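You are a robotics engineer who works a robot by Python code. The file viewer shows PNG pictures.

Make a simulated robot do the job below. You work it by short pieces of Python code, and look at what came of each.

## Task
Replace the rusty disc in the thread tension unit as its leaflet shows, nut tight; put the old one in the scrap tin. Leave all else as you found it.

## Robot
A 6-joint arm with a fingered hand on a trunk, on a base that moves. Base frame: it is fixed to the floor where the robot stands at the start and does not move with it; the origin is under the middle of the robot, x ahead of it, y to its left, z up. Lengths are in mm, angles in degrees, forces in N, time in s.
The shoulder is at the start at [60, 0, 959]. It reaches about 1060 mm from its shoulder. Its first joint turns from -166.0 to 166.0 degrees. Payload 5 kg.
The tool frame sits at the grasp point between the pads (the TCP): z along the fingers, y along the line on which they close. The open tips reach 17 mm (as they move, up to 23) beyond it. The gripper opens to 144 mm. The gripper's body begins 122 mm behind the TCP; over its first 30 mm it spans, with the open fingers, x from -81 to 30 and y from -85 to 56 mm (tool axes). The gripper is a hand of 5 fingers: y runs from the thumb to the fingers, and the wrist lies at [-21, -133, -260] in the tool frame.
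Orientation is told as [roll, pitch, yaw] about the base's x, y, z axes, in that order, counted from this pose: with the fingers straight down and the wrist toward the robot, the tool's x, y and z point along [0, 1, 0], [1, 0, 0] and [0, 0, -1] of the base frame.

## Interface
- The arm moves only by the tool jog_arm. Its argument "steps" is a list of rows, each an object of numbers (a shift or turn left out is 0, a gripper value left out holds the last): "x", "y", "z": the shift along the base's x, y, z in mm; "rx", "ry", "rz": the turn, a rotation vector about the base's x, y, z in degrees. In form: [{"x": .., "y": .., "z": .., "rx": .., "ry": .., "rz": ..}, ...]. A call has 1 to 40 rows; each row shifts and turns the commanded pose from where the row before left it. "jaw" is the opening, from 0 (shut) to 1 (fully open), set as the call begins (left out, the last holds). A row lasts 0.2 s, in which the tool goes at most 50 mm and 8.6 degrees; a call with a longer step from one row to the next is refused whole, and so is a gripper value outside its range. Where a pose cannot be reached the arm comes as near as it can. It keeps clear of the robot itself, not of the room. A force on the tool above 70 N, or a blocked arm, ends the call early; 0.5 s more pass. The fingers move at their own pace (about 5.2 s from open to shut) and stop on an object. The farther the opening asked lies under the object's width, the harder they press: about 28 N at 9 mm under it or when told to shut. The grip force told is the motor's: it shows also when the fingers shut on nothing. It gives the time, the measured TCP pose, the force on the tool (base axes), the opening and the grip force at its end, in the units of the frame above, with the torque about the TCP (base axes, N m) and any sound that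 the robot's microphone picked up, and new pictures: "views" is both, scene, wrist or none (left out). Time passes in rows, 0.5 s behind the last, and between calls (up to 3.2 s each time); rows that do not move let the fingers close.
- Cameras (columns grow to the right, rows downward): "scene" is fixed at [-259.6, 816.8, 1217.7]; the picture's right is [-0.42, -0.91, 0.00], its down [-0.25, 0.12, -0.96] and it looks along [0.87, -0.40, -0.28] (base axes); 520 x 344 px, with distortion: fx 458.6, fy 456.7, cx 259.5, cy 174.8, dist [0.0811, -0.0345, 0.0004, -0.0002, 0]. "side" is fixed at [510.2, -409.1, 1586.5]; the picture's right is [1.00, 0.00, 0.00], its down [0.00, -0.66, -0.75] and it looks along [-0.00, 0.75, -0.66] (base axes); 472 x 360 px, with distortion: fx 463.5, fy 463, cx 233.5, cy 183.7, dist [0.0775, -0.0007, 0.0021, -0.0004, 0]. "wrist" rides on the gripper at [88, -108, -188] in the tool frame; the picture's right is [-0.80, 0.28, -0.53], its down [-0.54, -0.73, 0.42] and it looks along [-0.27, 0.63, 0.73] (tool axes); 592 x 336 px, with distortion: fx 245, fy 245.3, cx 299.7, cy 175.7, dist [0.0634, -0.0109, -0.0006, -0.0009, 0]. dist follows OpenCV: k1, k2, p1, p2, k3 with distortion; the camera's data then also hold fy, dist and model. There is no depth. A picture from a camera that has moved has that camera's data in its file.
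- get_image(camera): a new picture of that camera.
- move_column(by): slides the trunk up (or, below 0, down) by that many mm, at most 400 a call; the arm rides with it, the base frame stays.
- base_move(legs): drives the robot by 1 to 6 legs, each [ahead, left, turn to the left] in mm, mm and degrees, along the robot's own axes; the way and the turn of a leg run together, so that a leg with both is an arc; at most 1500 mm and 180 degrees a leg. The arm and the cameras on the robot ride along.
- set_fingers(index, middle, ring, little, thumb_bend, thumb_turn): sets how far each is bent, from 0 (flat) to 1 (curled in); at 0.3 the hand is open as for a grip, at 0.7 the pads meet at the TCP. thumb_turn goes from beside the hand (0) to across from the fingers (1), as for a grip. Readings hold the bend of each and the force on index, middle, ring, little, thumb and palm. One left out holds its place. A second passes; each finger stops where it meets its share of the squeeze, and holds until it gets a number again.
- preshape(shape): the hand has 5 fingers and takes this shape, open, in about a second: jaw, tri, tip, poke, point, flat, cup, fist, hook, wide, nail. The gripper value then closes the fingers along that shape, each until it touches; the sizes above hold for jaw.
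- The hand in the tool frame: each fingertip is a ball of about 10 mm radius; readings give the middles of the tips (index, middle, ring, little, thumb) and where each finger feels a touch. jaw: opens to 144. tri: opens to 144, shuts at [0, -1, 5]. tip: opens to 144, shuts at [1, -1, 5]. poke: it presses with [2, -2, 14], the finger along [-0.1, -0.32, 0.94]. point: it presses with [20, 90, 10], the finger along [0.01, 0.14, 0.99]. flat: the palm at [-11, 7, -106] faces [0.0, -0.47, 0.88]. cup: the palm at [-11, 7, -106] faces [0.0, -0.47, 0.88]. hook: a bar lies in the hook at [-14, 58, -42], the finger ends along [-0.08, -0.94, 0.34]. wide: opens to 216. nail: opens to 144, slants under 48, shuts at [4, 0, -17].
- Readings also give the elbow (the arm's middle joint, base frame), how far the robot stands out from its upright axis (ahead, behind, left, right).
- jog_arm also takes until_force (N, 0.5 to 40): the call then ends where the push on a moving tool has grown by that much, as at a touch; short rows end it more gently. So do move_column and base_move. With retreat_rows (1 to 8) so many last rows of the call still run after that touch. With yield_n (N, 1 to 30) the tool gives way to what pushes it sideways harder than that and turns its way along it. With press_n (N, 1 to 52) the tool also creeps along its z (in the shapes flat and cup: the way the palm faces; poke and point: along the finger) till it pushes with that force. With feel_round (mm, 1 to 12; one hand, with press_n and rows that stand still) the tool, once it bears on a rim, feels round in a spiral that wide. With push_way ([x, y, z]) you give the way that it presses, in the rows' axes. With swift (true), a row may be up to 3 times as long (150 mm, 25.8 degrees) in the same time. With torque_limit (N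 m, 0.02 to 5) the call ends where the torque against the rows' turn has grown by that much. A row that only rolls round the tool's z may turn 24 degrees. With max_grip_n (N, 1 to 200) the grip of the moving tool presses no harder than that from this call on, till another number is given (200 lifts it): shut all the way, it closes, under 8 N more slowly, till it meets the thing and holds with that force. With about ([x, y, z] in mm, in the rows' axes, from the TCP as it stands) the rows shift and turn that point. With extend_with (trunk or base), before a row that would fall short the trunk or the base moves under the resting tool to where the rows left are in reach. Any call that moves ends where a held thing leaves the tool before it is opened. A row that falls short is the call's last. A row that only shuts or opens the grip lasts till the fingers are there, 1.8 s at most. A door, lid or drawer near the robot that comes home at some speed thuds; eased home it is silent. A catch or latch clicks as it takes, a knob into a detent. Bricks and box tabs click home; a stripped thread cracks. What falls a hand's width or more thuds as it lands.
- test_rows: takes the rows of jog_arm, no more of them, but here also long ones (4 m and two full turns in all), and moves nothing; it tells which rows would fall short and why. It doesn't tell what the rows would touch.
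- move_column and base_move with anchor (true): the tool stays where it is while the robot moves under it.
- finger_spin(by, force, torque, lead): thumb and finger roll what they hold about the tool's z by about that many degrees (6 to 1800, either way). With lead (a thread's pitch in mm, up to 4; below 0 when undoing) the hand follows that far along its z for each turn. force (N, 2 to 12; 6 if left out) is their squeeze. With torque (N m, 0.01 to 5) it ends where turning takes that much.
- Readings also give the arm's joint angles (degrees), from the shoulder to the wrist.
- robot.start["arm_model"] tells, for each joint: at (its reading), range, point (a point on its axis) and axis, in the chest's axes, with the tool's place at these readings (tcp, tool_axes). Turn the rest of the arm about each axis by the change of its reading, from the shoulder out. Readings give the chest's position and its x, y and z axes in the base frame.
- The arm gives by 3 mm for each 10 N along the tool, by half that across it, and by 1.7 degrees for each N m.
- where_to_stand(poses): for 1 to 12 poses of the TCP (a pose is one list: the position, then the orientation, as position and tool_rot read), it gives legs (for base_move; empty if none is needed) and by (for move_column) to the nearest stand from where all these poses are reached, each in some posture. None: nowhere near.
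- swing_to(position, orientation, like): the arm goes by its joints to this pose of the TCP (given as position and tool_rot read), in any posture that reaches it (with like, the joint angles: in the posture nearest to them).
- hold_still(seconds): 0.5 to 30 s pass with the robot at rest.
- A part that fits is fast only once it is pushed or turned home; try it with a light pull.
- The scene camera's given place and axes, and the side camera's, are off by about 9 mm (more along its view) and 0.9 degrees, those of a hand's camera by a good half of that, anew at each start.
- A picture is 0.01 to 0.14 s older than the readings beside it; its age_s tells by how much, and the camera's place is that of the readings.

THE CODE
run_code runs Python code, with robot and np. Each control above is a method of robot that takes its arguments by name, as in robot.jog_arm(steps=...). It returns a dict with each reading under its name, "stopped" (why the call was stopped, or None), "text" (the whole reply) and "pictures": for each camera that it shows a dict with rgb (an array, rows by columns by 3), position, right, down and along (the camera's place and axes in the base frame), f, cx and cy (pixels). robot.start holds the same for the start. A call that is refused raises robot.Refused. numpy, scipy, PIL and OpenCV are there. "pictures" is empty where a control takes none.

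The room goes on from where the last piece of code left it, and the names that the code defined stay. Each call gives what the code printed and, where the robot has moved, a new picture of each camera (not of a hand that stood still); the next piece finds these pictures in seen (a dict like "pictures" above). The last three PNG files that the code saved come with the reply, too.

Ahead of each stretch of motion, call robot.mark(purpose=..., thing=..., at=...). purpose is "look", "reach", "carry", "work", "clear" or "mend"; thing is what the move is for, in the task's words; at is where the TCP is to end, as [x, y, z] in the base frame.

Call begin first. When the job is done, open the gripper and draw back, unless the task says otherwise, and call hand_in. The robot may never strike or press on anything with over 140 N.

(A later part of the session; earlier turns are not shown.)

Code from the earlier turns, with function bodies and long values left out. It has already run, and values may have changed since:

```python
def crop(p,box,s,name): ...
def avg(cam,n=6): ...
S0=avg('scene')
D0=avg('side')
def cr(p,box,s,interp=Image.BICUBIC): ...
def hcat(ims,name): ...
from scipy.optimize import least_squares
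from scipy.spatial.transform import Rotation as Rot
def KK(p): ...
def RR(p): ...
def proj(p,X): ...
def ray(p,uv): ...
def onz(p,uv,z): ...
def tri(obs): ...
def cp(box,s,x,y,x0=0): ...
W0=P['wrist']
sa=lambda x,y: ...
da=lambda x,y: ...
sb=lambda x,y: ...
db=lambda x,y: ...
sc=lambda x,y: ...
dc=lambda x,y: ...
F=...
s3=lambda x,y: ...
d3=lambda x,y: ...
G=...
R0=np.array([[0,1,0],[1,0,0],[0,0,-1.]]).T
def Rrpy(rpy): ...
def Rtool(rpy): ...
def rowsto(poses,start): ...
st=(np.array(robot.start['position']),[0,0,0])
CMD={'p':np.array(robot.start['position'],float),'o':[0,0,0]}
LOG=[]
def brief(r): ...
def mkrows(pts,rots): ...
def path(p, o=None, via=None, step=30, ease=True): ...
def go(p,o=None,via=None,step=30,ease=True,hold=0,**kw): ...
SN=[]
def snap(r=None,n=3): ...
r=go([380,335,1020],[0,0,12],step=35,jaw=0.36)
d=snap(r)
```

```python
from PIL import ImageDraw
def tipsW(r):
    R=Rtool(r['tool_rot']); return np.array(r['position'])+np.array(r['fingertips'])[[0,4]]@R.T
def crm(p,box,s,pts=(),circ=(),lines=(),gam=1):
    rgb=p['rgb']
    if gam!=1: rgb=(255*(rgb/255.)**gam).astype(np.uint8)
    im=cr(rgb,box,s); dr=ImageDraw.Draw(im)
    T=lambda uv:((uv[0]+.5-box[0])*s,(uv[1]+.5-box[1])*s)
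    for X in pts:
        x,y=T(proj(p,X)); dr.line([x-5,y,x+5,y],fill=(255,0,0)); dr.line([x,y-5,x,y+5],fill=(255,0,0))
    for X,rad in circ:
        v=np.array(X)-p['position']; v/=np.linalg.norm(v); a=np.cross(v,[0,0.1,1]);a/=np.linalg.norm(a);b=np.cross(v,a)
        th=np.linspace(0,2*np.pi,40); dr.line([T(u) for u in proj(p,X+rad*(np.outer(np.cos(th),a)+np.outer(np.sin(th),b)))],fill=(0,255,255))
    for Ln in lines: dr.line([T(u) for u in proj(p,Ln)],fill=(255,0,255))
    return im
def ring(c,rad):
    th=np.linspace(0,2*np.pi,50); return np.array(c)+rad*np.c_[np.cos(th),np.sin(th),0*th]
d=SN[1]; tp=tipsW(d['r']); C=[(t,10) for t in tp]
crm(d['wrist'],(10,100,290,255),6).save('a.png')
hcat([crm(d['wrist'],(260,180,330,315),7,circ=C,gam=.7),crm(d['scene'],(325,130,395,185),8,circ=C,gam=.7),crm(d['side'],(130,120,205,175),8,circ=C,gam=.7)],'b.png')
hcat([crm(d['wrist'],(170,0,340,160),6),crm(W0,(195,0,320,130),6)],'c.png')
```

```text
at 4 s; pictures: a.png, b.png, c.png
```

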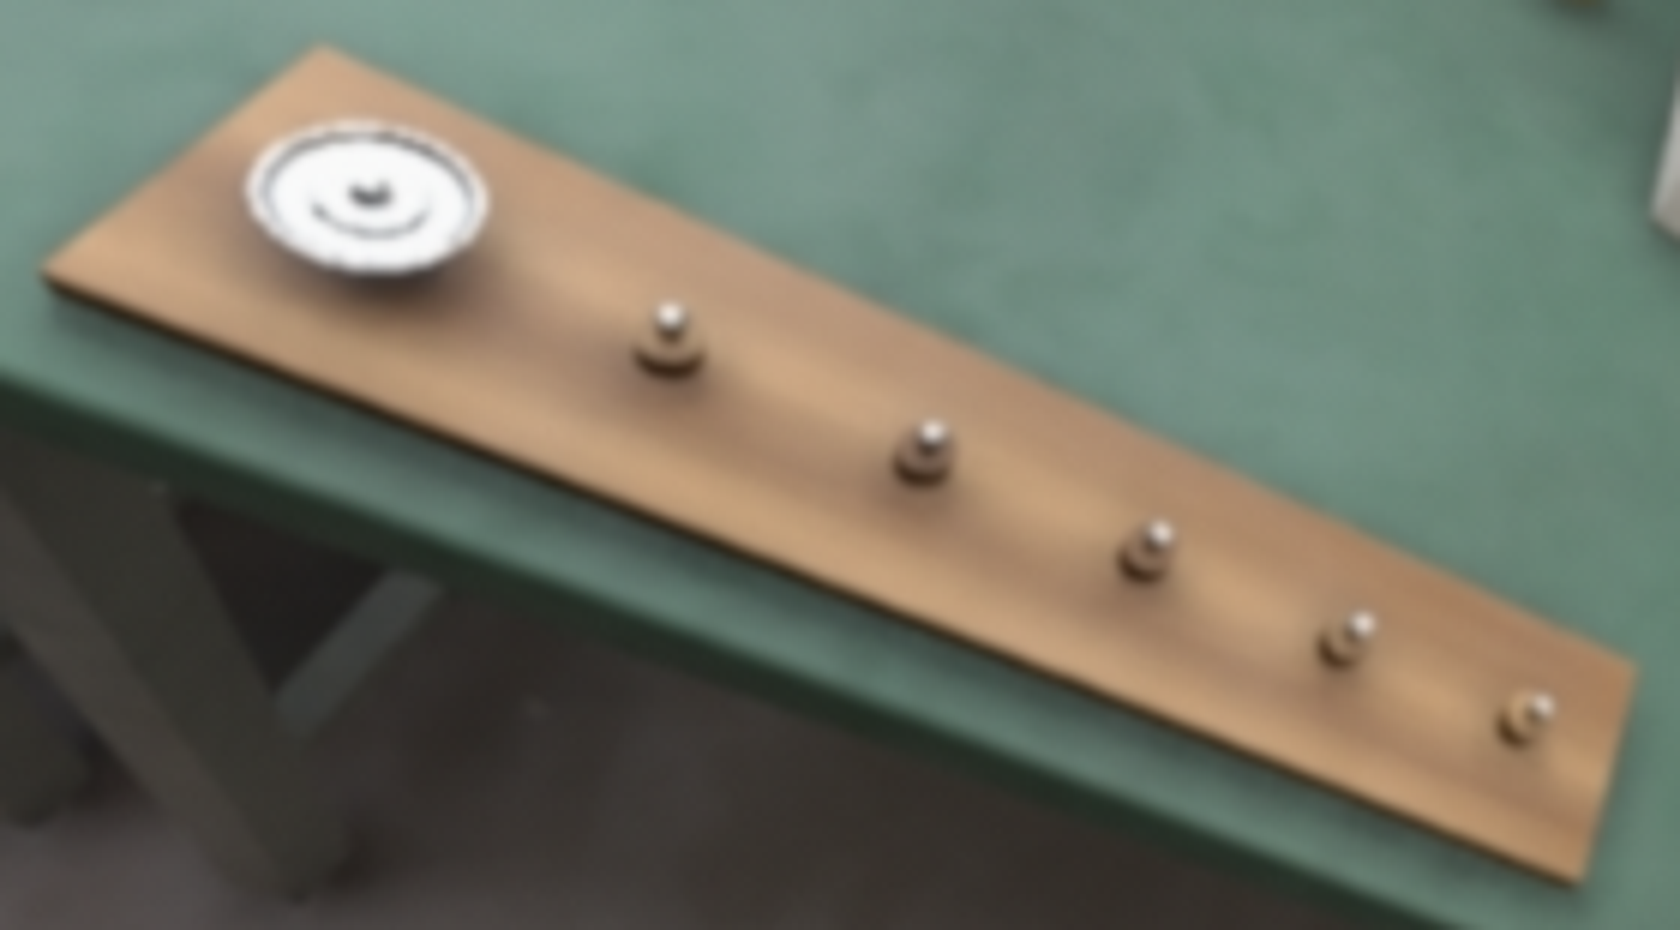

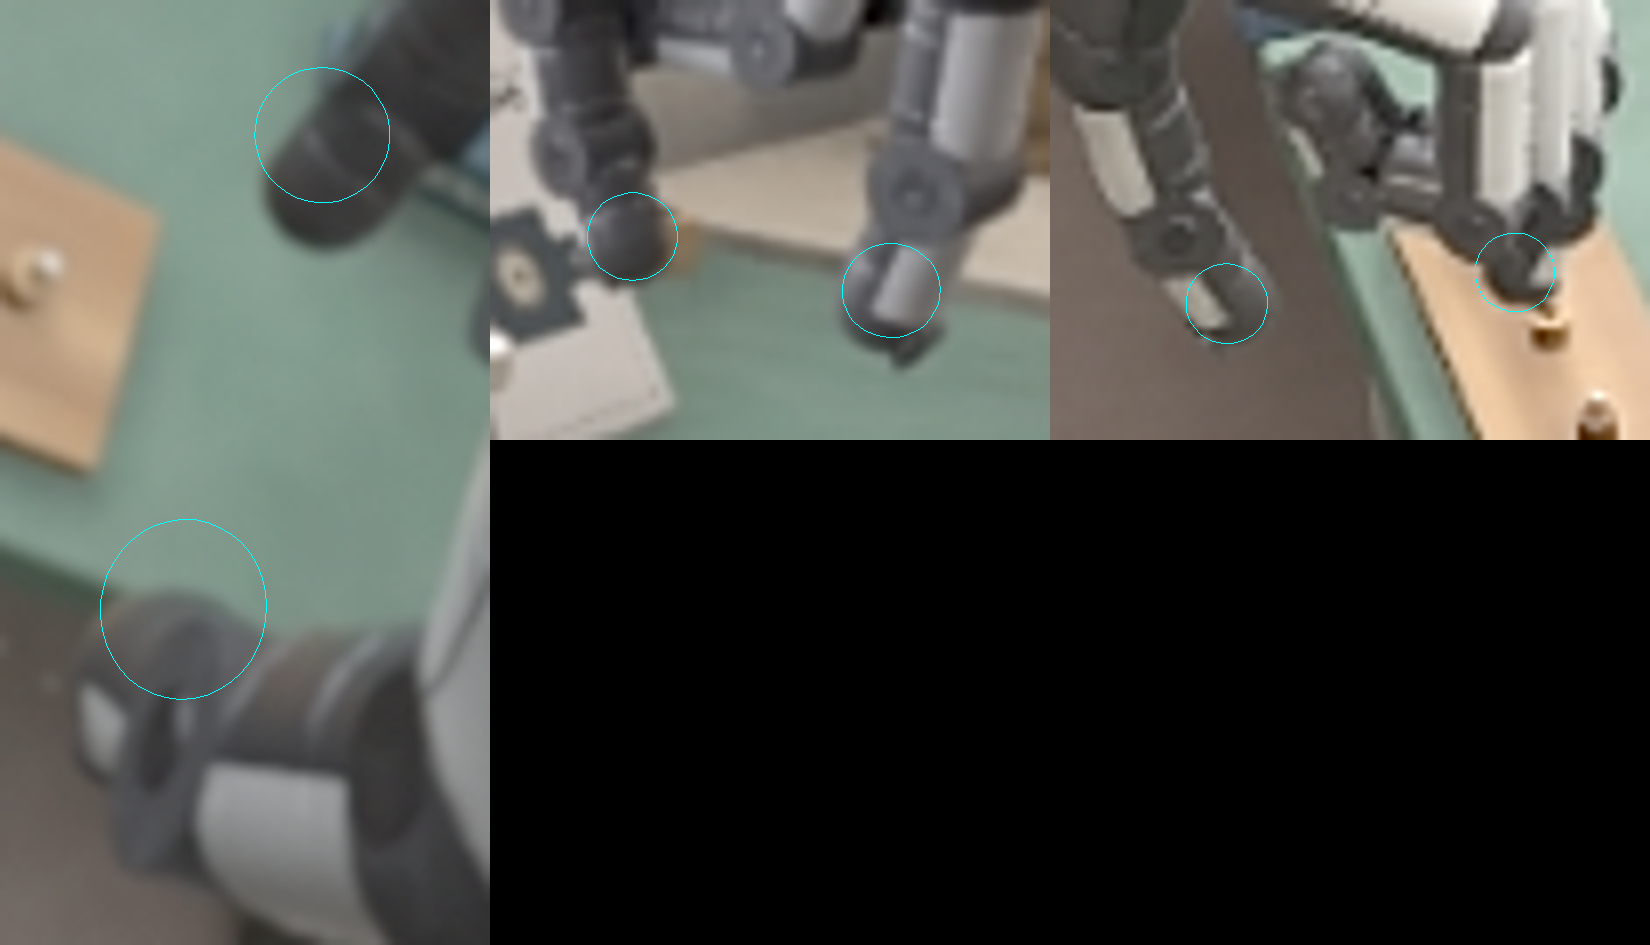

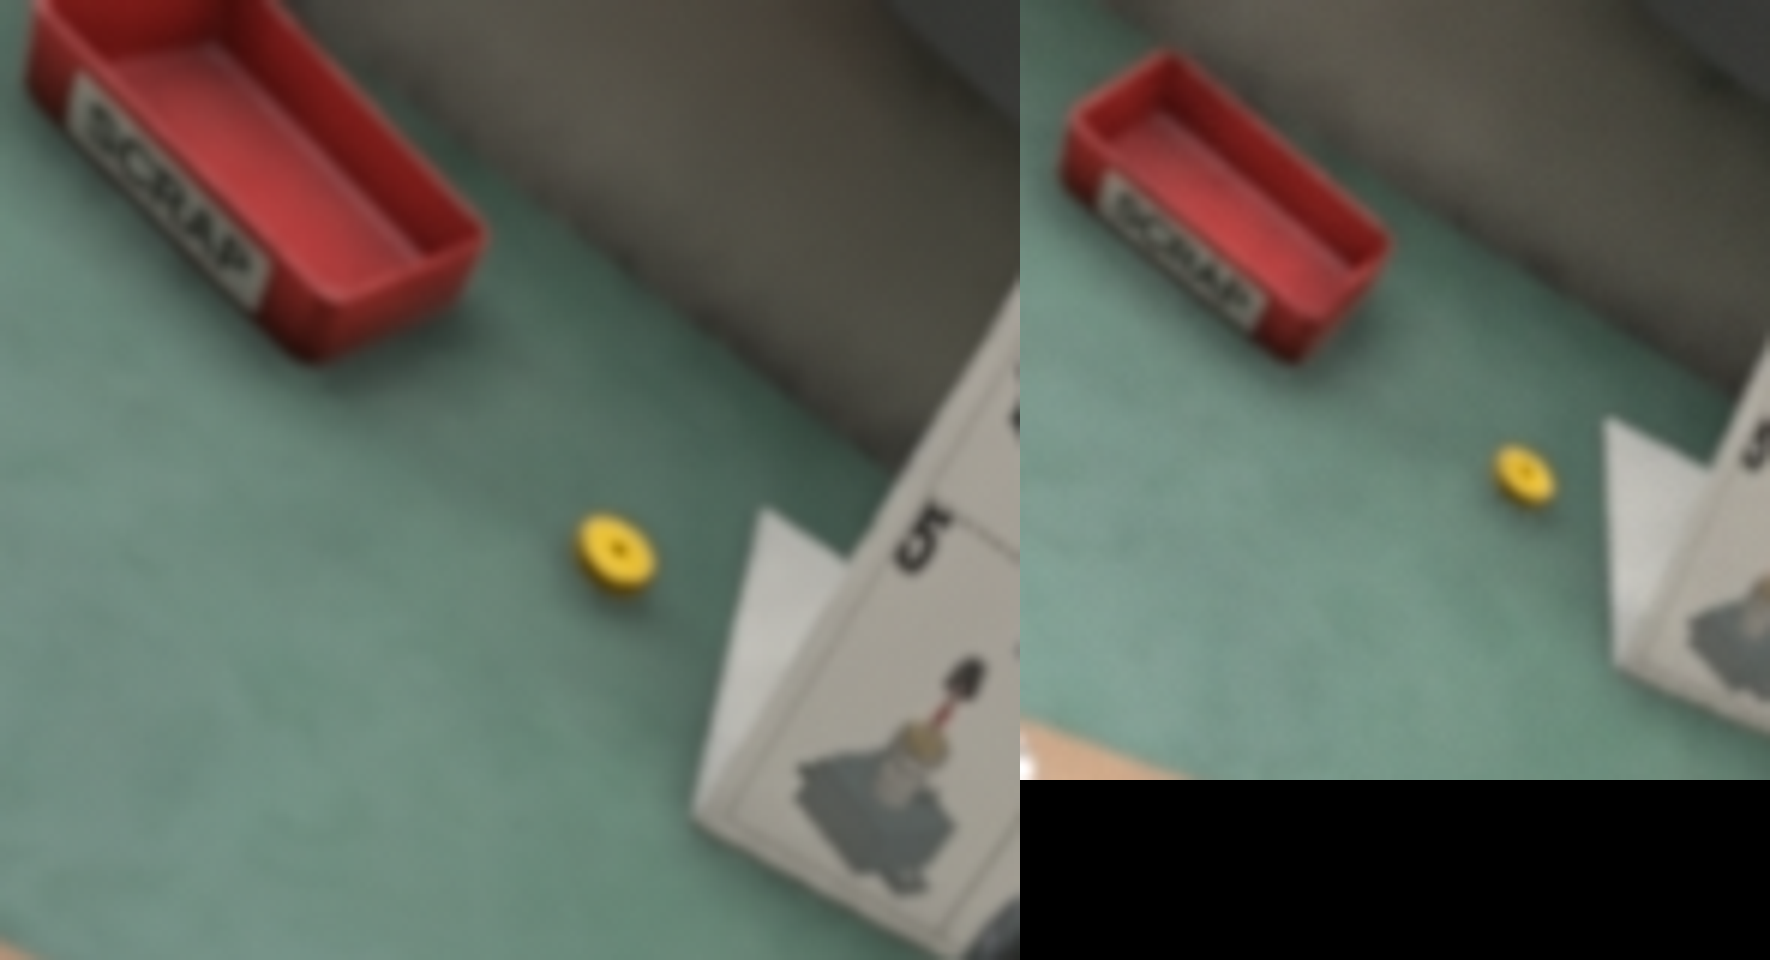

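```python
OBS=[]  # (snap, cam, name, uv, sigma)
for k,(a,b) in {**F,**{k:G[k] for k in ['leafBL','leafBR','leafTL']}}.items():
    OBS+= [(0,'scene',k,a,.4),(0,'side',k,b,.4)]
w0=lambda x,y:cp((155,100),6,x,y); w1=lambda x,y:cp((10,100),6,x,y)
for k,u in dict(new=(199,157),p1=(362,208),p2=(506,261),p3=(636,306),p4=(753,350),p5=(864,388),bNL=(61,222),bFL=(119,71),bNR=(901,497),bFR=(908,362),leafBL=(834,62)).items(): OBS.append((0,'wrist',k,w0(*u),.4))
for k,u in dict(new=(369,190),p1=(671,316),p2=(933,433),p3=(1161,533),p4=(1363,625),p5=(1542,706),bNL=(38,268),bFL=(322,42),bNR=(1582,884),bFR=(1638,664)).items(): OBS.append((1,'wrist',k,w1(*u),.4))
OBS+=[(1,'wrist','yel',cp((170,0),6,619,549),.4),(0,'wrist','yel',cp((195,0),6,1526,471,1020),.4),(0,'scene','yel',cp((190,80),6,77,789),.4),
(1,'wrist','leafBL',cp((170,0),6,691,815),.5),(1,'wrist','leafK',cp((170,0),6,763,506),.5),(0,'wrist','leafK',cp((195,0),6,1604,414,1020),.5),(0,'scene','leafK',cp((190,80),6,43,725),.7),
(0,'wrist','leafTL',cp((280,0),6,391,28),.5),(0,'wrist','leafTR',cp((280,0),6,955,442),.5),(0,'scene','leafTR',cp((190,80),6,720,56),.5),(1,'wrist','leafTR',cp((0,0),2.5,1253,286),.7)]
# fingertip centres
OBS+=[(1,'wrist','#0',cp((260,180),7,327,186),1.),(1,'wrist','#1',cp((260,180),7,163,674),1.5),
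(1,'scene','#0',cp((325,130),8,622,245,490),.7),(1,'scene','#1',cp((325,130),8,886,306,490),.7),
(1,'side','#0',cp((130,120),8,1518,266,1050),.7),(1,'side','#1',cp((130,120),8,1232,297,1050),.7)]
CAL={'scene':np.zeros(6),'side':np.zeros(6),'wrist':np.zeros(6)}
def fix(p,cam,c=None):
    c=CAL[cam] if c is None else c
    R=RR(p); q=dict(p); q['position']=p['position']+R.T@c[:3]
    R2=Rot.from_rotvec(c[3:],degrees=True).as_matrix()@R
    q['right'],q['down'],q['along']=R2; return q
def cam(i,c): return fix(SN[i][c],c)
KNOWN={}
def BA(verbose=True):
    names=sorted({o[2] for o in OBS if o[2][0]!='#'})
    X0=[tri([(cam(o[0],o[1]),o[3]) for o in OBS if o[2]==n])[0] for n in names]
    cams=['scene','side','wrist']
    def res(x,split=False):
        c={k:x[6*i:6*i+6] for i,k in enumerate(cams)}; X=dict(zip(names,x[18:].reshape(-1,3))); out=[]; cc={}
        for i,k,n,uv,s in OBS:
            if (i,k) not in cc: cc[i,k]=fix(SN[i][k],k,c[k])
            Y=tipsW(SN[i]['r'])[int(n[1])] if n[0]=='#' else X[n]
            out.append((proj(cc[i,k],Y)-uv)/s)
        if split: return out,c,X
        for k in cams:
            f=.6 if k=='wrist' else 1
            out.append(c[k]/(f*np.array([6,6,10,.6,.6,.6])))
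        pg=np.array([X['p%d'%i] for i in range(1,6)])
        out.append((pg[:,2]-pg[:,2].mean())/.1); out.append(np.diff(pg,2,axis=0).ravel()/.1)
        b=np.array([X[k][2] for k in ['bNL','bFL','bNR','bFR']]); out.append((b-b.mean())/.2)
        out.append([(X['leafBL'][2]-X['leafBR'][2])/.5,(X['leafTL'][2]-X['leafTR'][2])/.5])
        for n,(v,s) in KNOWN.items(): out.append((X[n]-v)/s)
        return np.concatenate(out)
    s=least_squares(res,np.r_[np.concatenate([CAL[k] for k in cams]),np.ravel(X0)],loss='soft_l1',f_scale=2)
    out,c,X=res(s.x,True); CAL.update(c)
    sd=np.sqrt(np.diag(np.linalg.inv(s.jac.T@s.jac)))
    if verbose:
        for k in cams: print(k,c[k])
        for j,n in enumerate(names): print(n,X[n],sd[18+3*j:21+3*j])
        for o,e in zip(OBS,out):
            if np.abs(e).max()>1.5 or o[2][0]=='#': print('  res',o[:3],e*o[4])
    return X
X=BA()
```

```text
scene [ 4.   -2.81  5.94 -0.    0.05 -0.02]
side [-1.75  5.72 -8.9  -0.15 -0.09 -0.43]
wrist [ 0.08 -7.43  3.68  0.1   0.09  0.58]
bFL [403.47 640.91 828.88] [1.2  1.22 1.21]
bFR [515.38 318.85 828.93] [1.13 1.   1.2 ]
bNL [337.59 618.41 828.92] [1.19 1.19 1.2 ]
bNR [449.07 296.06 828.9 ] [1.04 0.97 1.19]
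leafBL [670.14 414.3  821.74] [1.63 1.17 1.87]
leafBR [833.66  24.37 821.91] [2.46 1.98 1.92]
leafK [846.5  488.65 821.21] [4.93 1.5  3.42]
leafTL [ 808.1   471.1  1083.65] [2.16 1.61 1.55]
leafTR [ 978.27   78.14 1083.49] [8.01 3.83 1.63]
new [380.44 599.05 844.82] [1.15 1.13 1.3 ]
nut [622.63 251.65 927.25] [1.46 1.3  1.38]
p1 [399.18 547.22 847.4 ] [1.04 1.01 1.12]
p2 [417.37 495.13 847.4 ] [0.95 0.91 1.12]
p3 [435.56 443.06 847.4 ] [0.9  0.84 1.12]
p4 [453.75 390.99 847.4 ] [0.9  0.82 1.12]
p5 [471.93 338.92 847.4 ] [0.95 0.85 1.12]
uNL [584.04 275.51 849.04] [1.37 1.28 1.5 ]
uNR [606.08 210.44 848.9 ] [1.46 1.36 1.55]
yel [740.46 506.47 830.74] [2.71 1.25 2.36]
  res (0, 'side', 'leafBL') [ 0.27 -1.16]
  res (0, 'wrist', 'bFR') [-0.77  0.69]
  res (0, 'wrist', 'leafBL') [0.21 0.76]
  res (1, 'wrist', '#0') [-0.59 -0.07]
  res (1, 'wrist', '#1') [1.99 0.65]
  res (1, 'scene', '#0') [0.08 0.37]
  res (1, 'scene', '#1') [-0.47 -0.36]
  res (1, 'side', '#0') [-0.05 -0.14]
  res (1, 'side', '#1') [0.09 0.12]
at 4 s; pictures: none, as the robot has not moved
```

```python
robot.mark(purpose='reach',thing='nut of the thread tension unit',at=[623,252,927])
r=go([623,251.6,958],[0,0,20],via=[[610,256,995]],step=35)
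d=snap(r); i=len(SN)-1
C=[(t,10) for t in tipsW(r)]
crm(cam(i,'wrist'),(0,0,592,336),2.5,pts=X.values(),circ=C).save('a.png')
L=[ring(X['nut'],14)]
hcat([crm(cam(i,'wrist'),(240,180,330,315),7,pts=X.values(),circ=C,lines=L,gam=.7),crm(cam(i,'scene'),(295,135,350,230),9,circ=C,lines=L,gam=.7),crm(cam(i,'side'),(262,180,322,275),9,circ=C,lines=L,gam=.7)],'b.png')
```

```text
t 6.7 pos [624.9, 249.3, 959.4] rot [-0.2, 0.3, 20.1] F [-0.2, -0.1, 0.0] T [0.0, -0.03, -0.03] w 51.6 gf 0.0 stop None
  tips [1.2, 35.1, 6.4] [-0.5, -37.2, 3.9] ff [0.0, 0.0, 0.1, 0.0, 0.0, 0.0]
   joints allow a turn about the tool's z of [120.0, -110.0]
snap 2
at 7 s; pictures: scene, wrist, side, a.png, b.png
```

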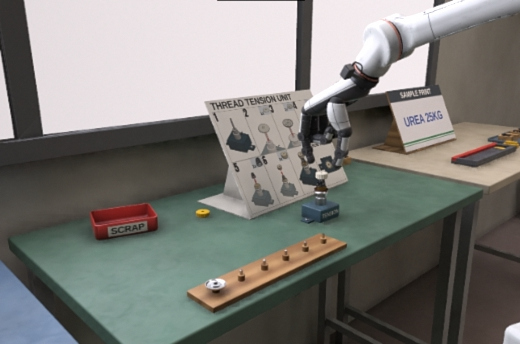

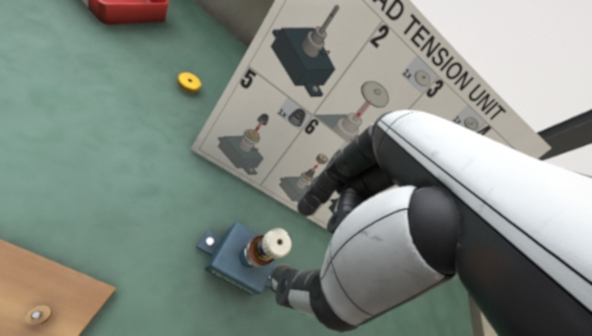

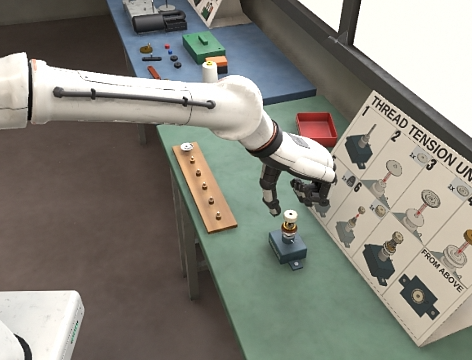

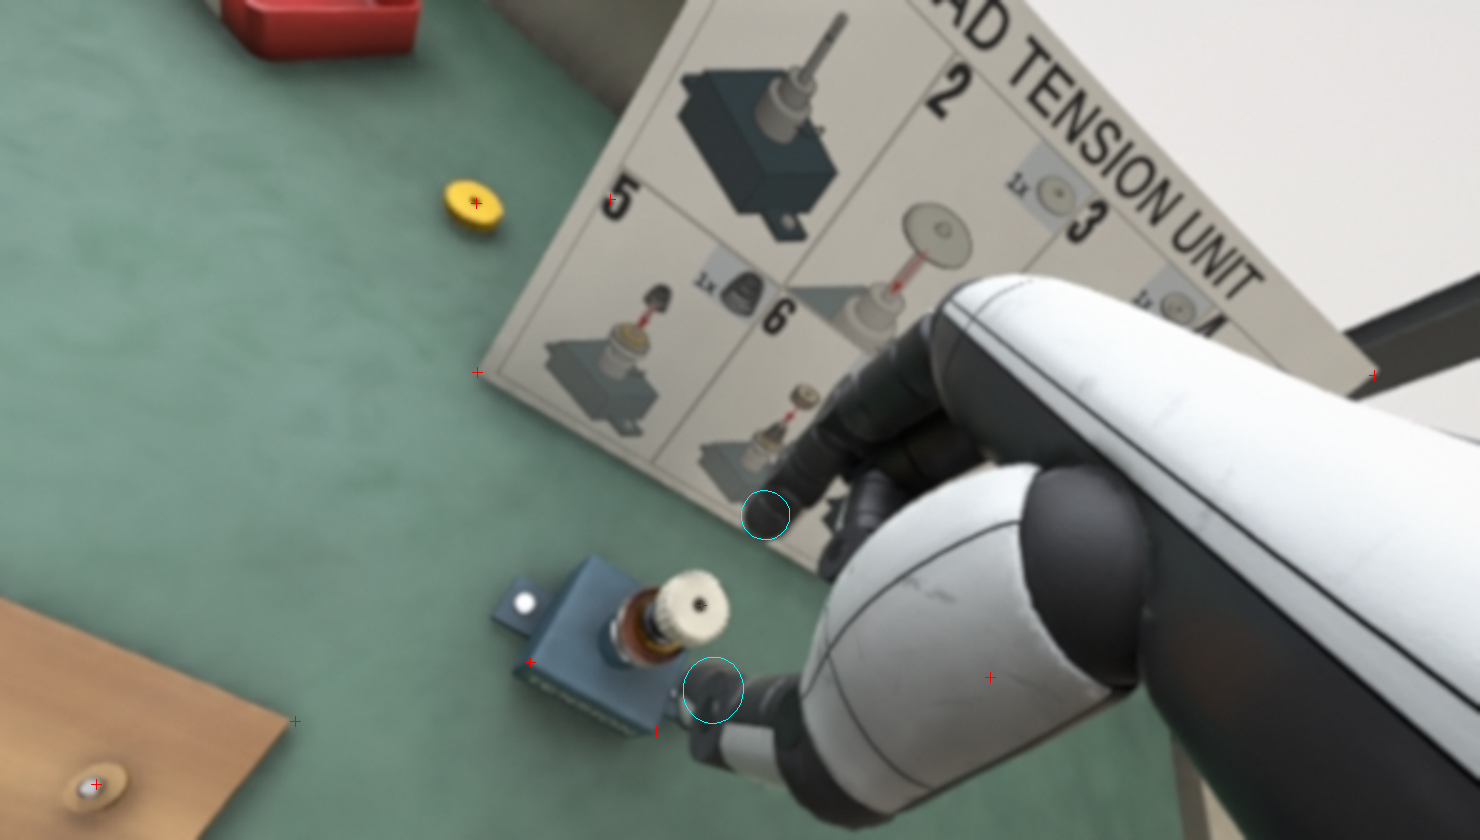

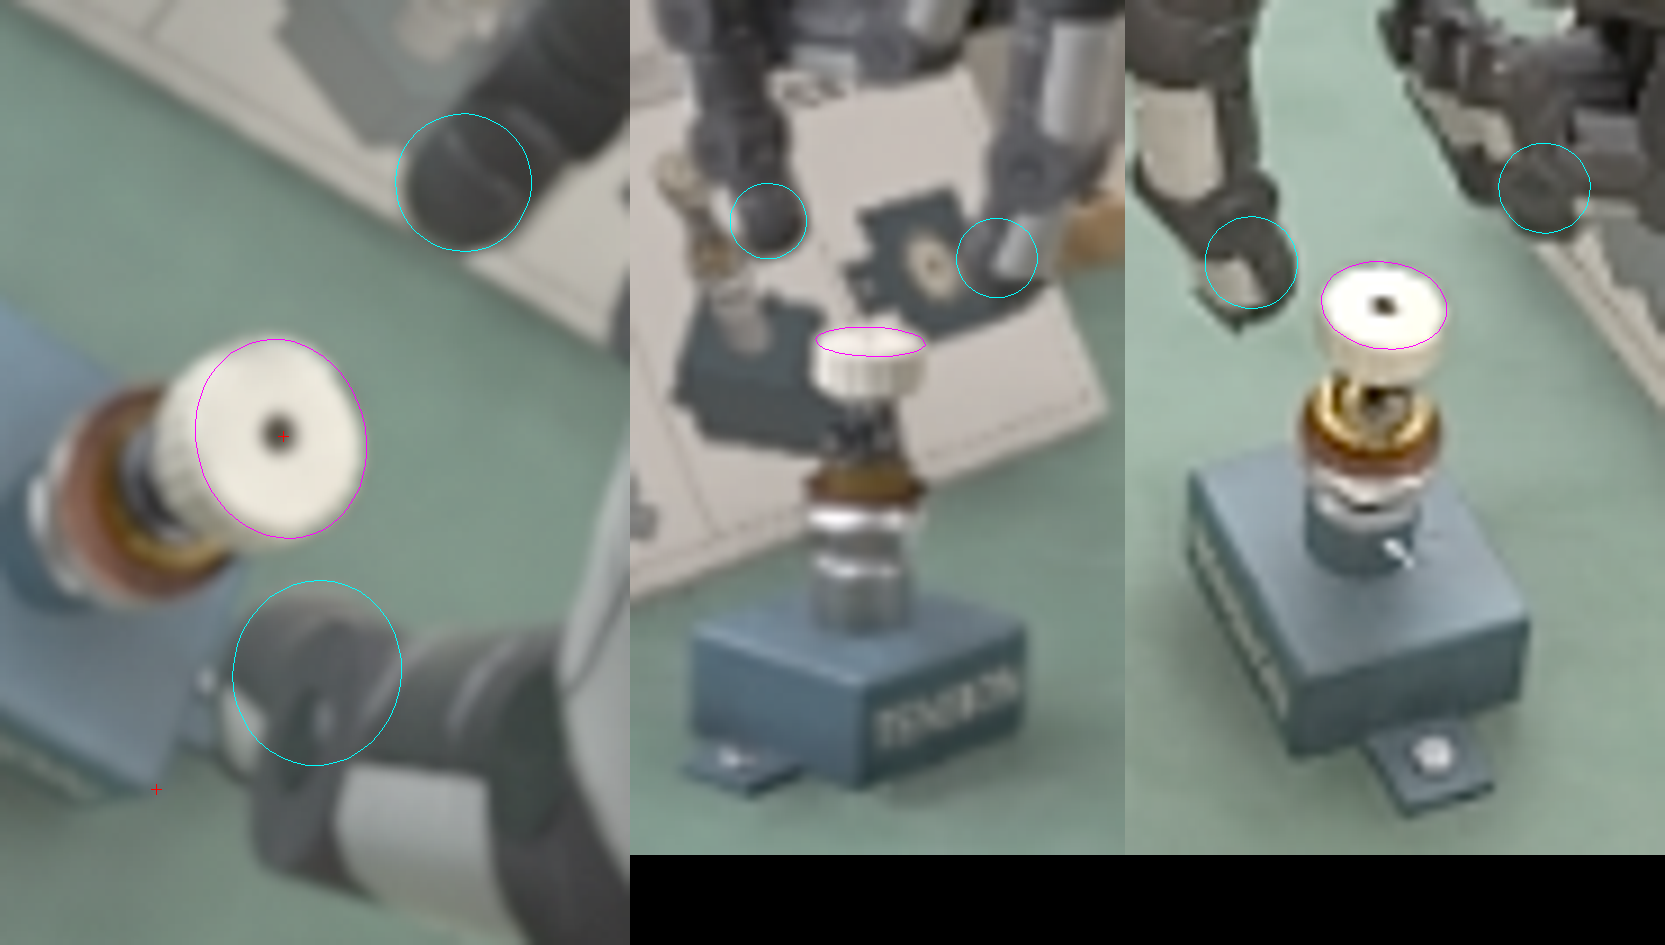

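```python
g=robot.get_image(camera='wrist'); print(g['text'])
for d in SN:
    r=d['r']; R=Rtool(r['tool_rot']); print(R.T@(d['wrist']['position']-r['position']), R.T@d['wrist']['along'], r['chest position'], r['chest axes'])
AM=robot.start['arm_model']
def FK(r):
    T=np.eye(4)
    for a,q0,pt,ax in zip(r['joint angles'],AM['at'],AM['point'],AM['axis']):
        Rj=Rot.from_rotvec(np.array(ax)*(a-q0),degrees=True).as_matrix(); M=np.eye(4);M[:3,:3]=Rj;M[:3,3]=pt-Rj@np.array(pt);T=T@M
    return np.array(r['chest position'])+np.array(r['chest axes']).T@(T@np.r_[AM['tcp'],1])[:3]
for d in SN: print(FK(d['r']),d['r']['position'])
crm(cam(2,'wrist'),(10,260,130,336),10,pts=X.values()).save('a.png')
crm(cam(2,'wrist'),(165,60,305,305),5,pts=X.values()).save('b.png')
```

```text
taken
[  87.7 -109.5 -189.1] [-0.27  0.63  0.73] [-0.5, 1.8, 958.8] [[1.0, 0.0, 0.0004], [0.0, 1.0, -0.0012], [-0.0004, 0.0012, 1.0]]
[  87.79 -109.14 -186.7 ] [-0.27  0.63  0.73] [-0.1, 1.6, 958.8] [[1.0, 0.0, -0.0001], [0.0, 1.0, -0.001], [0.0001, 0.001, 1.0]]
[  87.29 -110.64 -187.13] [-0.27  0.63  0.73] [1.3, 1.1, 958.6] [[1.0, 0.0, -0.0008], [0.0, 1.0, -0.0009], [0.0008, 0.0009, 1.0]]
[ 144.34  402.12 1127.25] [144.6, 403.1, 1125.4]
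[ 380.87  333.58 1021.66] [380.8, 334.5, 1020.3]
[625.26 247.85 959.87] [624.9, 249.3, 959.4]
at 7 s; pictures: a.png, b.png
```

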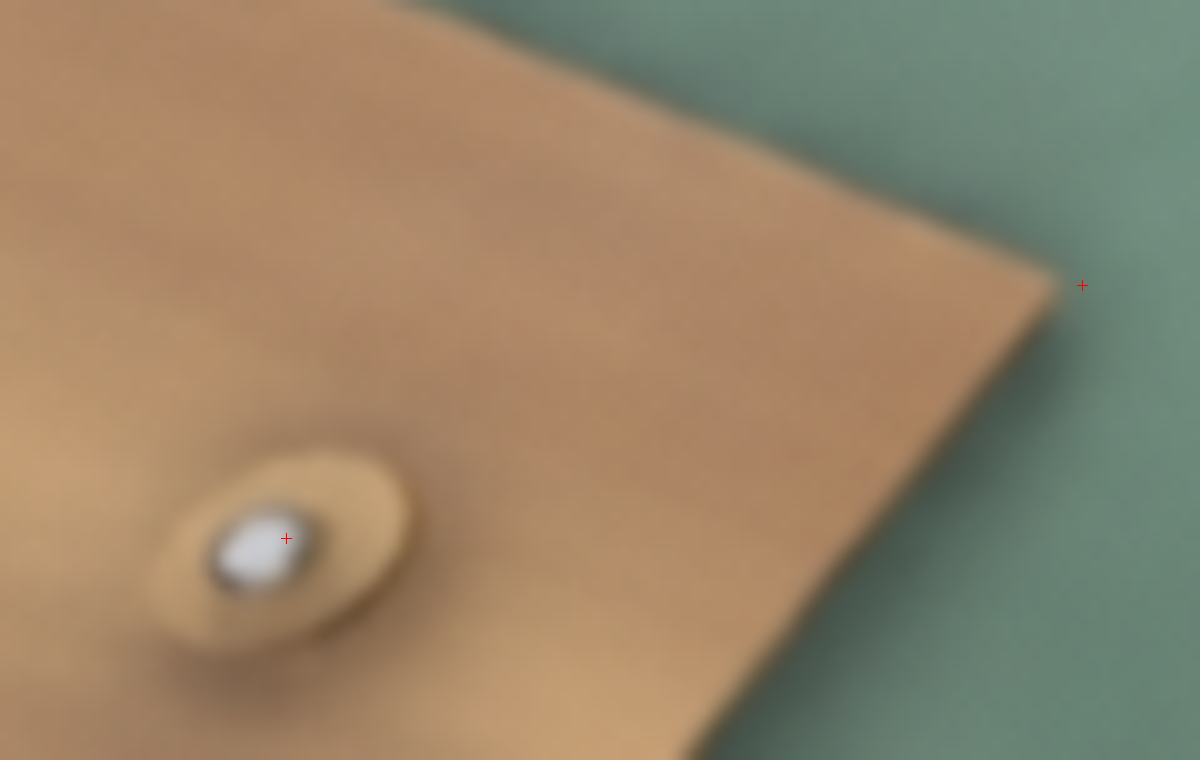

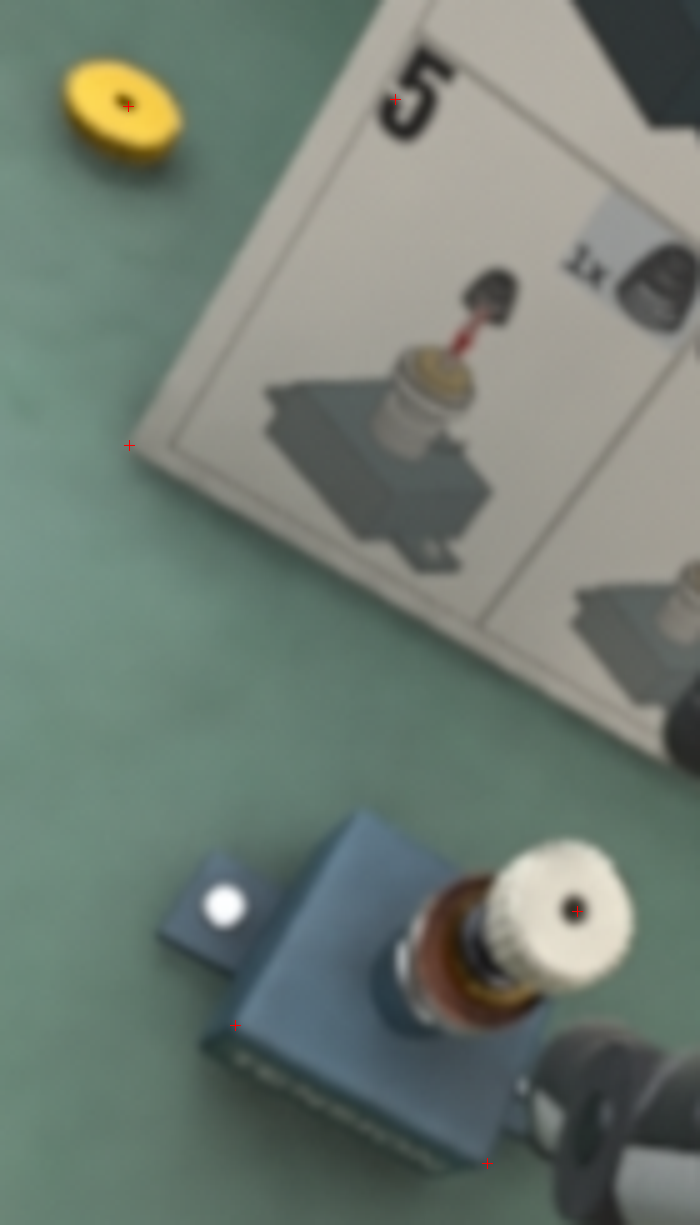

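```python
def FK2(r):
    T=np.eye(4)
    for a,q0,pt,ax in zip(r['joint angles'],AM['at'],AM['point'],AM['axis']):
        Rj=Rot.from_rotvec(np.array(ax)*(a-q0),degrees=True).as_matrix(); M=np.eye(4);M[:3,:3]=Rj;M[:3,3]=pt-Rj@np.array(pt);T=T@M
    Cx=np.array(r['chest axes']).T
    return np.array(r['chest position'])+Cx@(T@np.r_[AM['tcp'],1])[:3], Cx@T[:3,:3]@np.array(AM['tool_axes']).T
for d in SN:
    r=d['r']; p,R=FK2(r); R1=Rtool(r['tool_rot'])
    print(R.T@(d['wrist']['position']-p), Rot.from_matrix(RR(d['wrist'])@R).as_rotvec(degrees=True),Rot.from_matrix(RR(d['wrist'])@R1).as_rotvec(degrees=True), Rot.from_matrix(R@R0.T).as_euler('xyz',degrees=True))
print(SN[2]['wrist']['position'],seen['wrist']['position'],g['pictures']['wrist']['position'])
print(SN[2]['wrist']['along'].tolist(),seen['wrist']['along'].tolist(),g['pictures']['wrist']['along'].tolist())
w2=lambda x,y:cp((165,60),5,x,y)
OBS+=[(2,'wrist','p5',cp((10,260),10,261,549),.4),(2,'wrist','bFR',cp((10,260),10,1073,281),.5),(2,'wrist','yel',w2(124,101),.4),(2,'wrist','leafBL',w2(128,446),.6),
(2,'wrist','nut',cp((240,180),7,279,434),.3),(2,'wrist','uNL',w2(229,1021),1.),(2,'wrist','uNR',w2(482,1163),1.),
(2,'scene','#0',cp((295,135),9,770,221,630),.7),(2,'scene','#1',cp((295,135),9,995,258,630),.9),(2,'side','#1',cp((262,180),9,1255,274,1125),.7)]
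def BA(verbose=True):
    names=sorted({o[2] for o in OBS if o[2][0]!='#'})
    X0=[tri([(cam(o[0],o[1]),o[3]) for o in OBS if o[2]==n])[0] for n in names]
    cams=['scene','side','wrist']; ws=sorted({o[0] for o in OBS if o[1]=='wrist'}); ts=sorted({o[0] for o in OBS if o[2][0]=='#'}); n0=18+3*len(names); n1=n0+6*len(ws)
    def res(x,split=False):
        c={k:x[6*i:6*i+6] for i,k in enumerate(cams)}; X=dict(zip(names,x[18:n0].reshape(-1,3))); out=[]; cc={}
        E=dict(zip(ws,x[n0:n1].reshape(-1,6))); TE=dict(zip(ts,x[n1:].reshape(-1,3)))
        for i,k,n,uv,s in OBS:
            if (i,k) not in cc: cc[i,k]=fix(SN[i][k],k,c[k]+(E[i] if k=='wrist' else 0))
            Y=tipsW(SN[i]['r'])[int(n[1])]+TE[i] if n[0]=='#' else X[n]
            out.append((proj(cc[i,k],Y)-uv)/s)
        if split: return out,c,X,E,TE
        for k in cams:
            f=.6 if k=='wrist' else 1
            out.append(c[k]/(f*np.array([6,6,10,.6,.6,.6])))
        for e in E.values(): out.append(e/np.array([.5,.5,.5,.1,.1,.1]))
        for e in TE.values(): out.append(e/.7)
        pg=np.array([X['p%d'%i] for i in range(1,6)])
        out.append((pg[:,2]-pg[:,2].mean())/.1); out.append(np.diff(pg,2,axis=0).ravel()/.1)
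        b=np.array([X[k][2] for k in ['bNL','bFL','bNR','bFR']]); out.append((b-b.mean())/.2)
        out.append([(X['leafBL'][2]-X['leafBR'][2])/.5,(X['leafTL'][2]-X['leafTR'][2])/.5])
        for n,(v,s) in KNOWN.items(): out.append((X[n]-v)/s)
        return np.concatenate(out)
    s=least_squares(res,np.r_[np.concatenate([CAL[k] for k in cams]),np.ravel(X0),np.zeros(6*len(ws)+3*len(ts))],loss='soft_l1',f_scale=2)
    out,c,X,E,TE=res(s.x,True); CAL.update(c); WE.update(E)
    sd=np.sqrt(np.diag(np.linalg.inv(s.jac.T@s.jac)))
    if verbose:
        for k in cams: print(k,c[k])
        print(E,TE)
        for j,n in enumerate(names): print(n,X[n],sd[18+3*j:21+3*j])
        for o,e in zip(OBS,out):
            if np.abs(e).max()>1.5 or o[2][0]=='#': print('  res',o[:3],e*o[4])
    return X
WE={}
def cam(i,c): return fix(SN[i][c],c,CAL[c]+(WE.get(i,0) if c=='wrist' else 0))
X=BA()
U=X['nut'][:2]
def ladder(U,zs,p,half=22):
    v=np.r_[U,0]-np.r_[p['position'][:2],0]; v/=np.linalg.norm(v); a=np.cross(v,[0,0,1])
    L=[]
    for z in zs:
        e=half+(6 if z%10==0 else 3)
        L+=[np.array([np.r_[U,z]+s*a*half,np.r_[U,z]+s*a*e]) for s in(-1,1)]
    return L
hcat([crm(cam(0,'scene'),(305,165,337,210),20,lines=ladder(U,range(850,935,5),cam(0,'scene'),18),gam=.7),crm(cam(0,'side'),(273,205,305,250),20,lines=ladder(U,range(850,935,5),cam(0,'side'),18),gam=.9)],'a.png')
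```

```text
[  88.69 -109.3  -187.21] [  35.07  -45.94 -142.21] [  35.06  -45.91 -142.21] [-0.    0.02  0.01]
[  88.5  -108.69 -185.64] [  35.14  -45.74 -142.14] [  35.26  -45.9  -142.16] [-0.02 -0.14 11.83]
[  89.13 -110.15 -186.69] [  35.2   -45.94 -142.06] [  35.11  -46.08 -142.05] [-0.12  0.22 20.14]
[ 491.7  294.2 1146.8] [ 491.7  294.2 1146.8] [ 491.7  294.2 1146.8]
[0.68, -0.0381, -0.7322] [0.68, -0.0381, -0.7322] [0.68, -0.0381, -0.7322]
scene [ 5.47 -2.01  7.82 -0.08  0.13 -0.12]
side [-2.96  4.84 -5.95 -0.15 -0.13 -0.34]
wrist [-0.33 -6.81  4.18 -0.    0.05  0.53]
{0: array([ 0.01, -0.06,  0.14,  0.03,  0.01, -0.03]), 1: array([-0.04, -0.  , -0.22, -0.04,  0.  ,  0.07]), 2: array([ 0.02, -0.03,  0.11,  0.01, -0.02, -0.  ])} {1: array([-0.17,  0.19,  0.05]), 2: array([ 0.06, -0.15, -0.08])}
bFL [403.32 640.52 829.77] [1.4  1.29 1.1 ]
bFR [515.42 319.6  829.81] [1.07 0.98 1.09]
bNL [337.62 617.98 829.79] [1.31 1.27 1.09]
bNR [448.96 296.74 829.77] [1.1  1.06 1.08]
leafBL [669.54 414.36 822.88] [1.42 1.12 1.52]
leafBR [832.68  26.27 823.07] [1.91 1.84 1.57]
leafK [844.84 488.96 823.2 ] [4.93 1.52 3.19]
leafTL [ 806.27  471.04 1084.61] [1.8  1.46 1.5 ]
leafTR [ 976.28   79.3  1084.43] [7.76 3.99 1.57]
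new [380.32 598.7  845.71] [1.31 1.19 1.22]
nut [621.77 252.66 928.04] [1.07 0.98 1.17]
p1 [399.07 547.06 848.32] [1.21 1.07 1.01]
p2 [417.17 495.13 848.32] [1.12 0.99 1.01]
p3 [435.27 443.2  848.32] [1.06 0.94 1.  ]
p4 [453.36 391.27 848.33] [1.03 0.91 1.  ]
p5 [471.44 339.34 848.33] [1.04 0.92 1.01]
uNL [583.48 276.74 849.93] [1.17 1.14 1.32]
uNR [605.39 211.74 849.75] [1.2  1.2  1.33]
yel [739.03 506.83 832.77] [1.71 1.24 1.7 ]
  res (0, 'scene', 'bFR') [-0.73 -0.28]
  res (0, 'side', 'leafBL') [ 0.39 -0.99]
  res (0, 'wrist', 'bFR') [-0.81  0.5 ]
  res (0, 'wrist', 'leafBL') [0.23 0.76]
  res (1, 'wrist', '#0') [-0.49 -0.02]
  res (1, 'wrist', '#1') [2.08 0.82]
  res (1, 'scene', '#0') [0.02 0.39]
  res (1, 'scene', '#1') [-0.46 -0.41]
  res (1, 'side', '#0') [0.05 0.06]
  res (1, 'side', '#1') [0.07 0.27]
  res (2, 'scene', '#0') [-0.08  0.2 ]
  res (2, 'scene', '#1') [0.35 0.16]
  res (2, 'side', '#1') [ 0.   -0.56]
at 7 s; pictures: a.png
```

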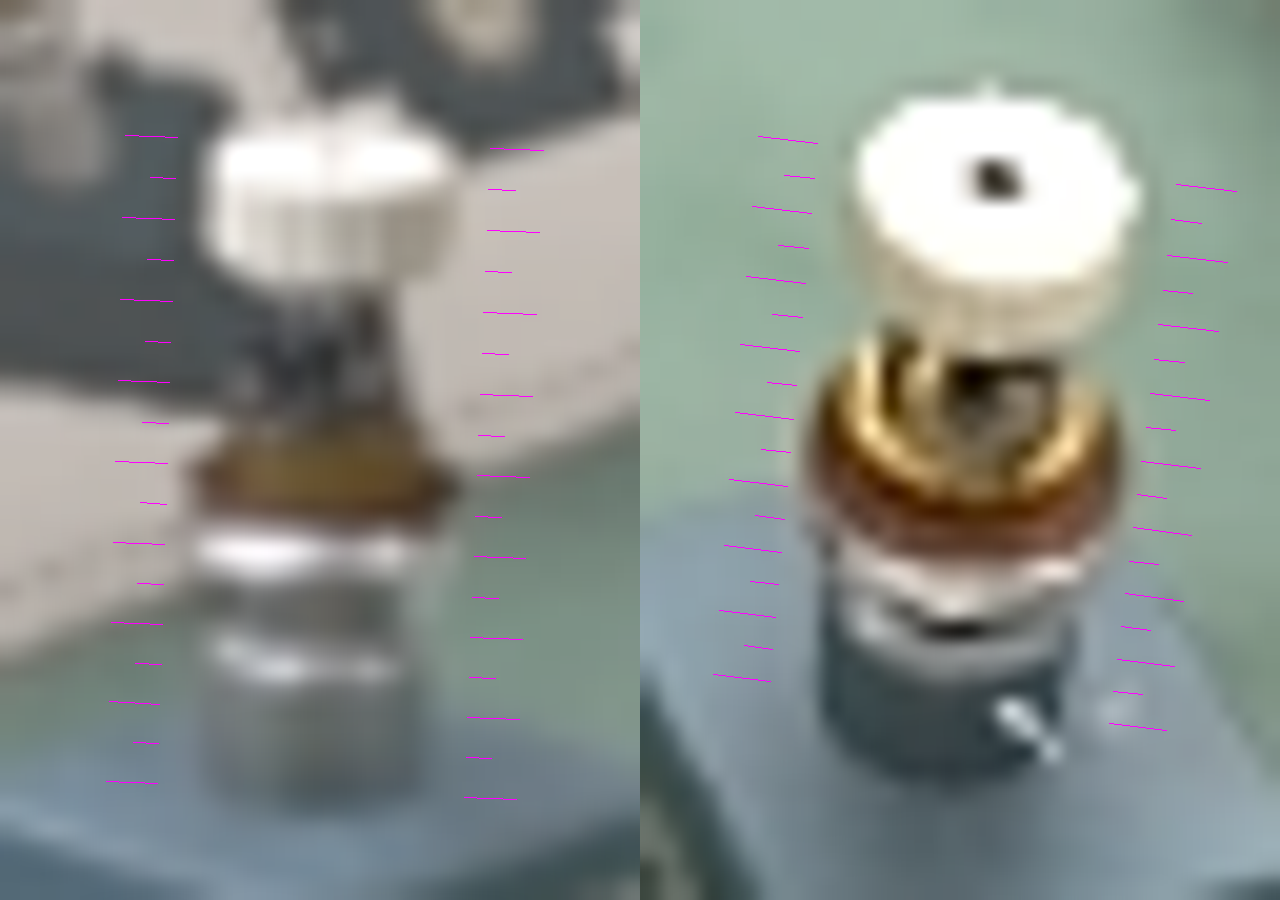

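```python
CMD['p']=np.array([624.7,249.1,959.0])
robot.mark(purpose='reach',thing='nut of the thread tension unit',at=[622.9,252.7,927.6])
r=go([622.9,252.7,927.6],step=10,jaw=0.28,hold=1)
d=snap(r); i=len(SN)-1
print(FK(r), Rtool(r['tool_rot']).T@(d['wrist']['position']-r['position']))
def show(i=None,c=None,L=(),pts=(),name='a.png',gam=.7,tips=True,half=(45,22,26)):
    i=len(SN)-1 if i is None else i; r=SN[i]['r']; tp=tipsW(r); c=tp.mean(0) if c is None else c
    C=[(t,10) for t in tp] if tips else []; ims=[]; BOX.clear(); x0=0
    for k,h in zip(['wrist','scene','side'],half):
        p=cam(i,k); u,v=np.round(proj(p,c)).astype(int); s=int(round(300/h)); hv=int(h*1.3); box=(u-h,v-hv,u+h,v+hv)
        ims.append(crm(p,box,s,pts=pts,circ=C,lines=L,gam=gam)); BOX[k]=(box,s,x0); x0+=ims[-1].width
    hcat(ims,name); BOXES[i]=dict(BOX)
BOX={};BOXES={}
def px(i,k,x,y): b,s,x0=BOXES[i][k]; return cp(b,s,x,y,x0)
show(L=[ring(X['nut'],14.5),ring(X['nut']-[0,0,11.5],14.5)])
```

```text
t 8.1 pos [620.6, 255.5, 927.5] rot [-0.3, 0.3, 20.1] F [0.5, -0.2, -0.1] T [-0.03, -0.01, -0.04] w 41.1 gf 0.2 stop None
  tips [1.0, 30.2, 4.5] [-0.6, -30.9, 4.0] ff [0.0, 0.0, 0.1, 0.1, 0.0, 0.1]
   joints allow a turn about the tool's z of [130.0, -120.0]
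snap 3
[622.29 252.76 928.2 ] [  85.93 -109.84 -186.98]
at 8 s; pictures: scene, wrist, side, a.png
```

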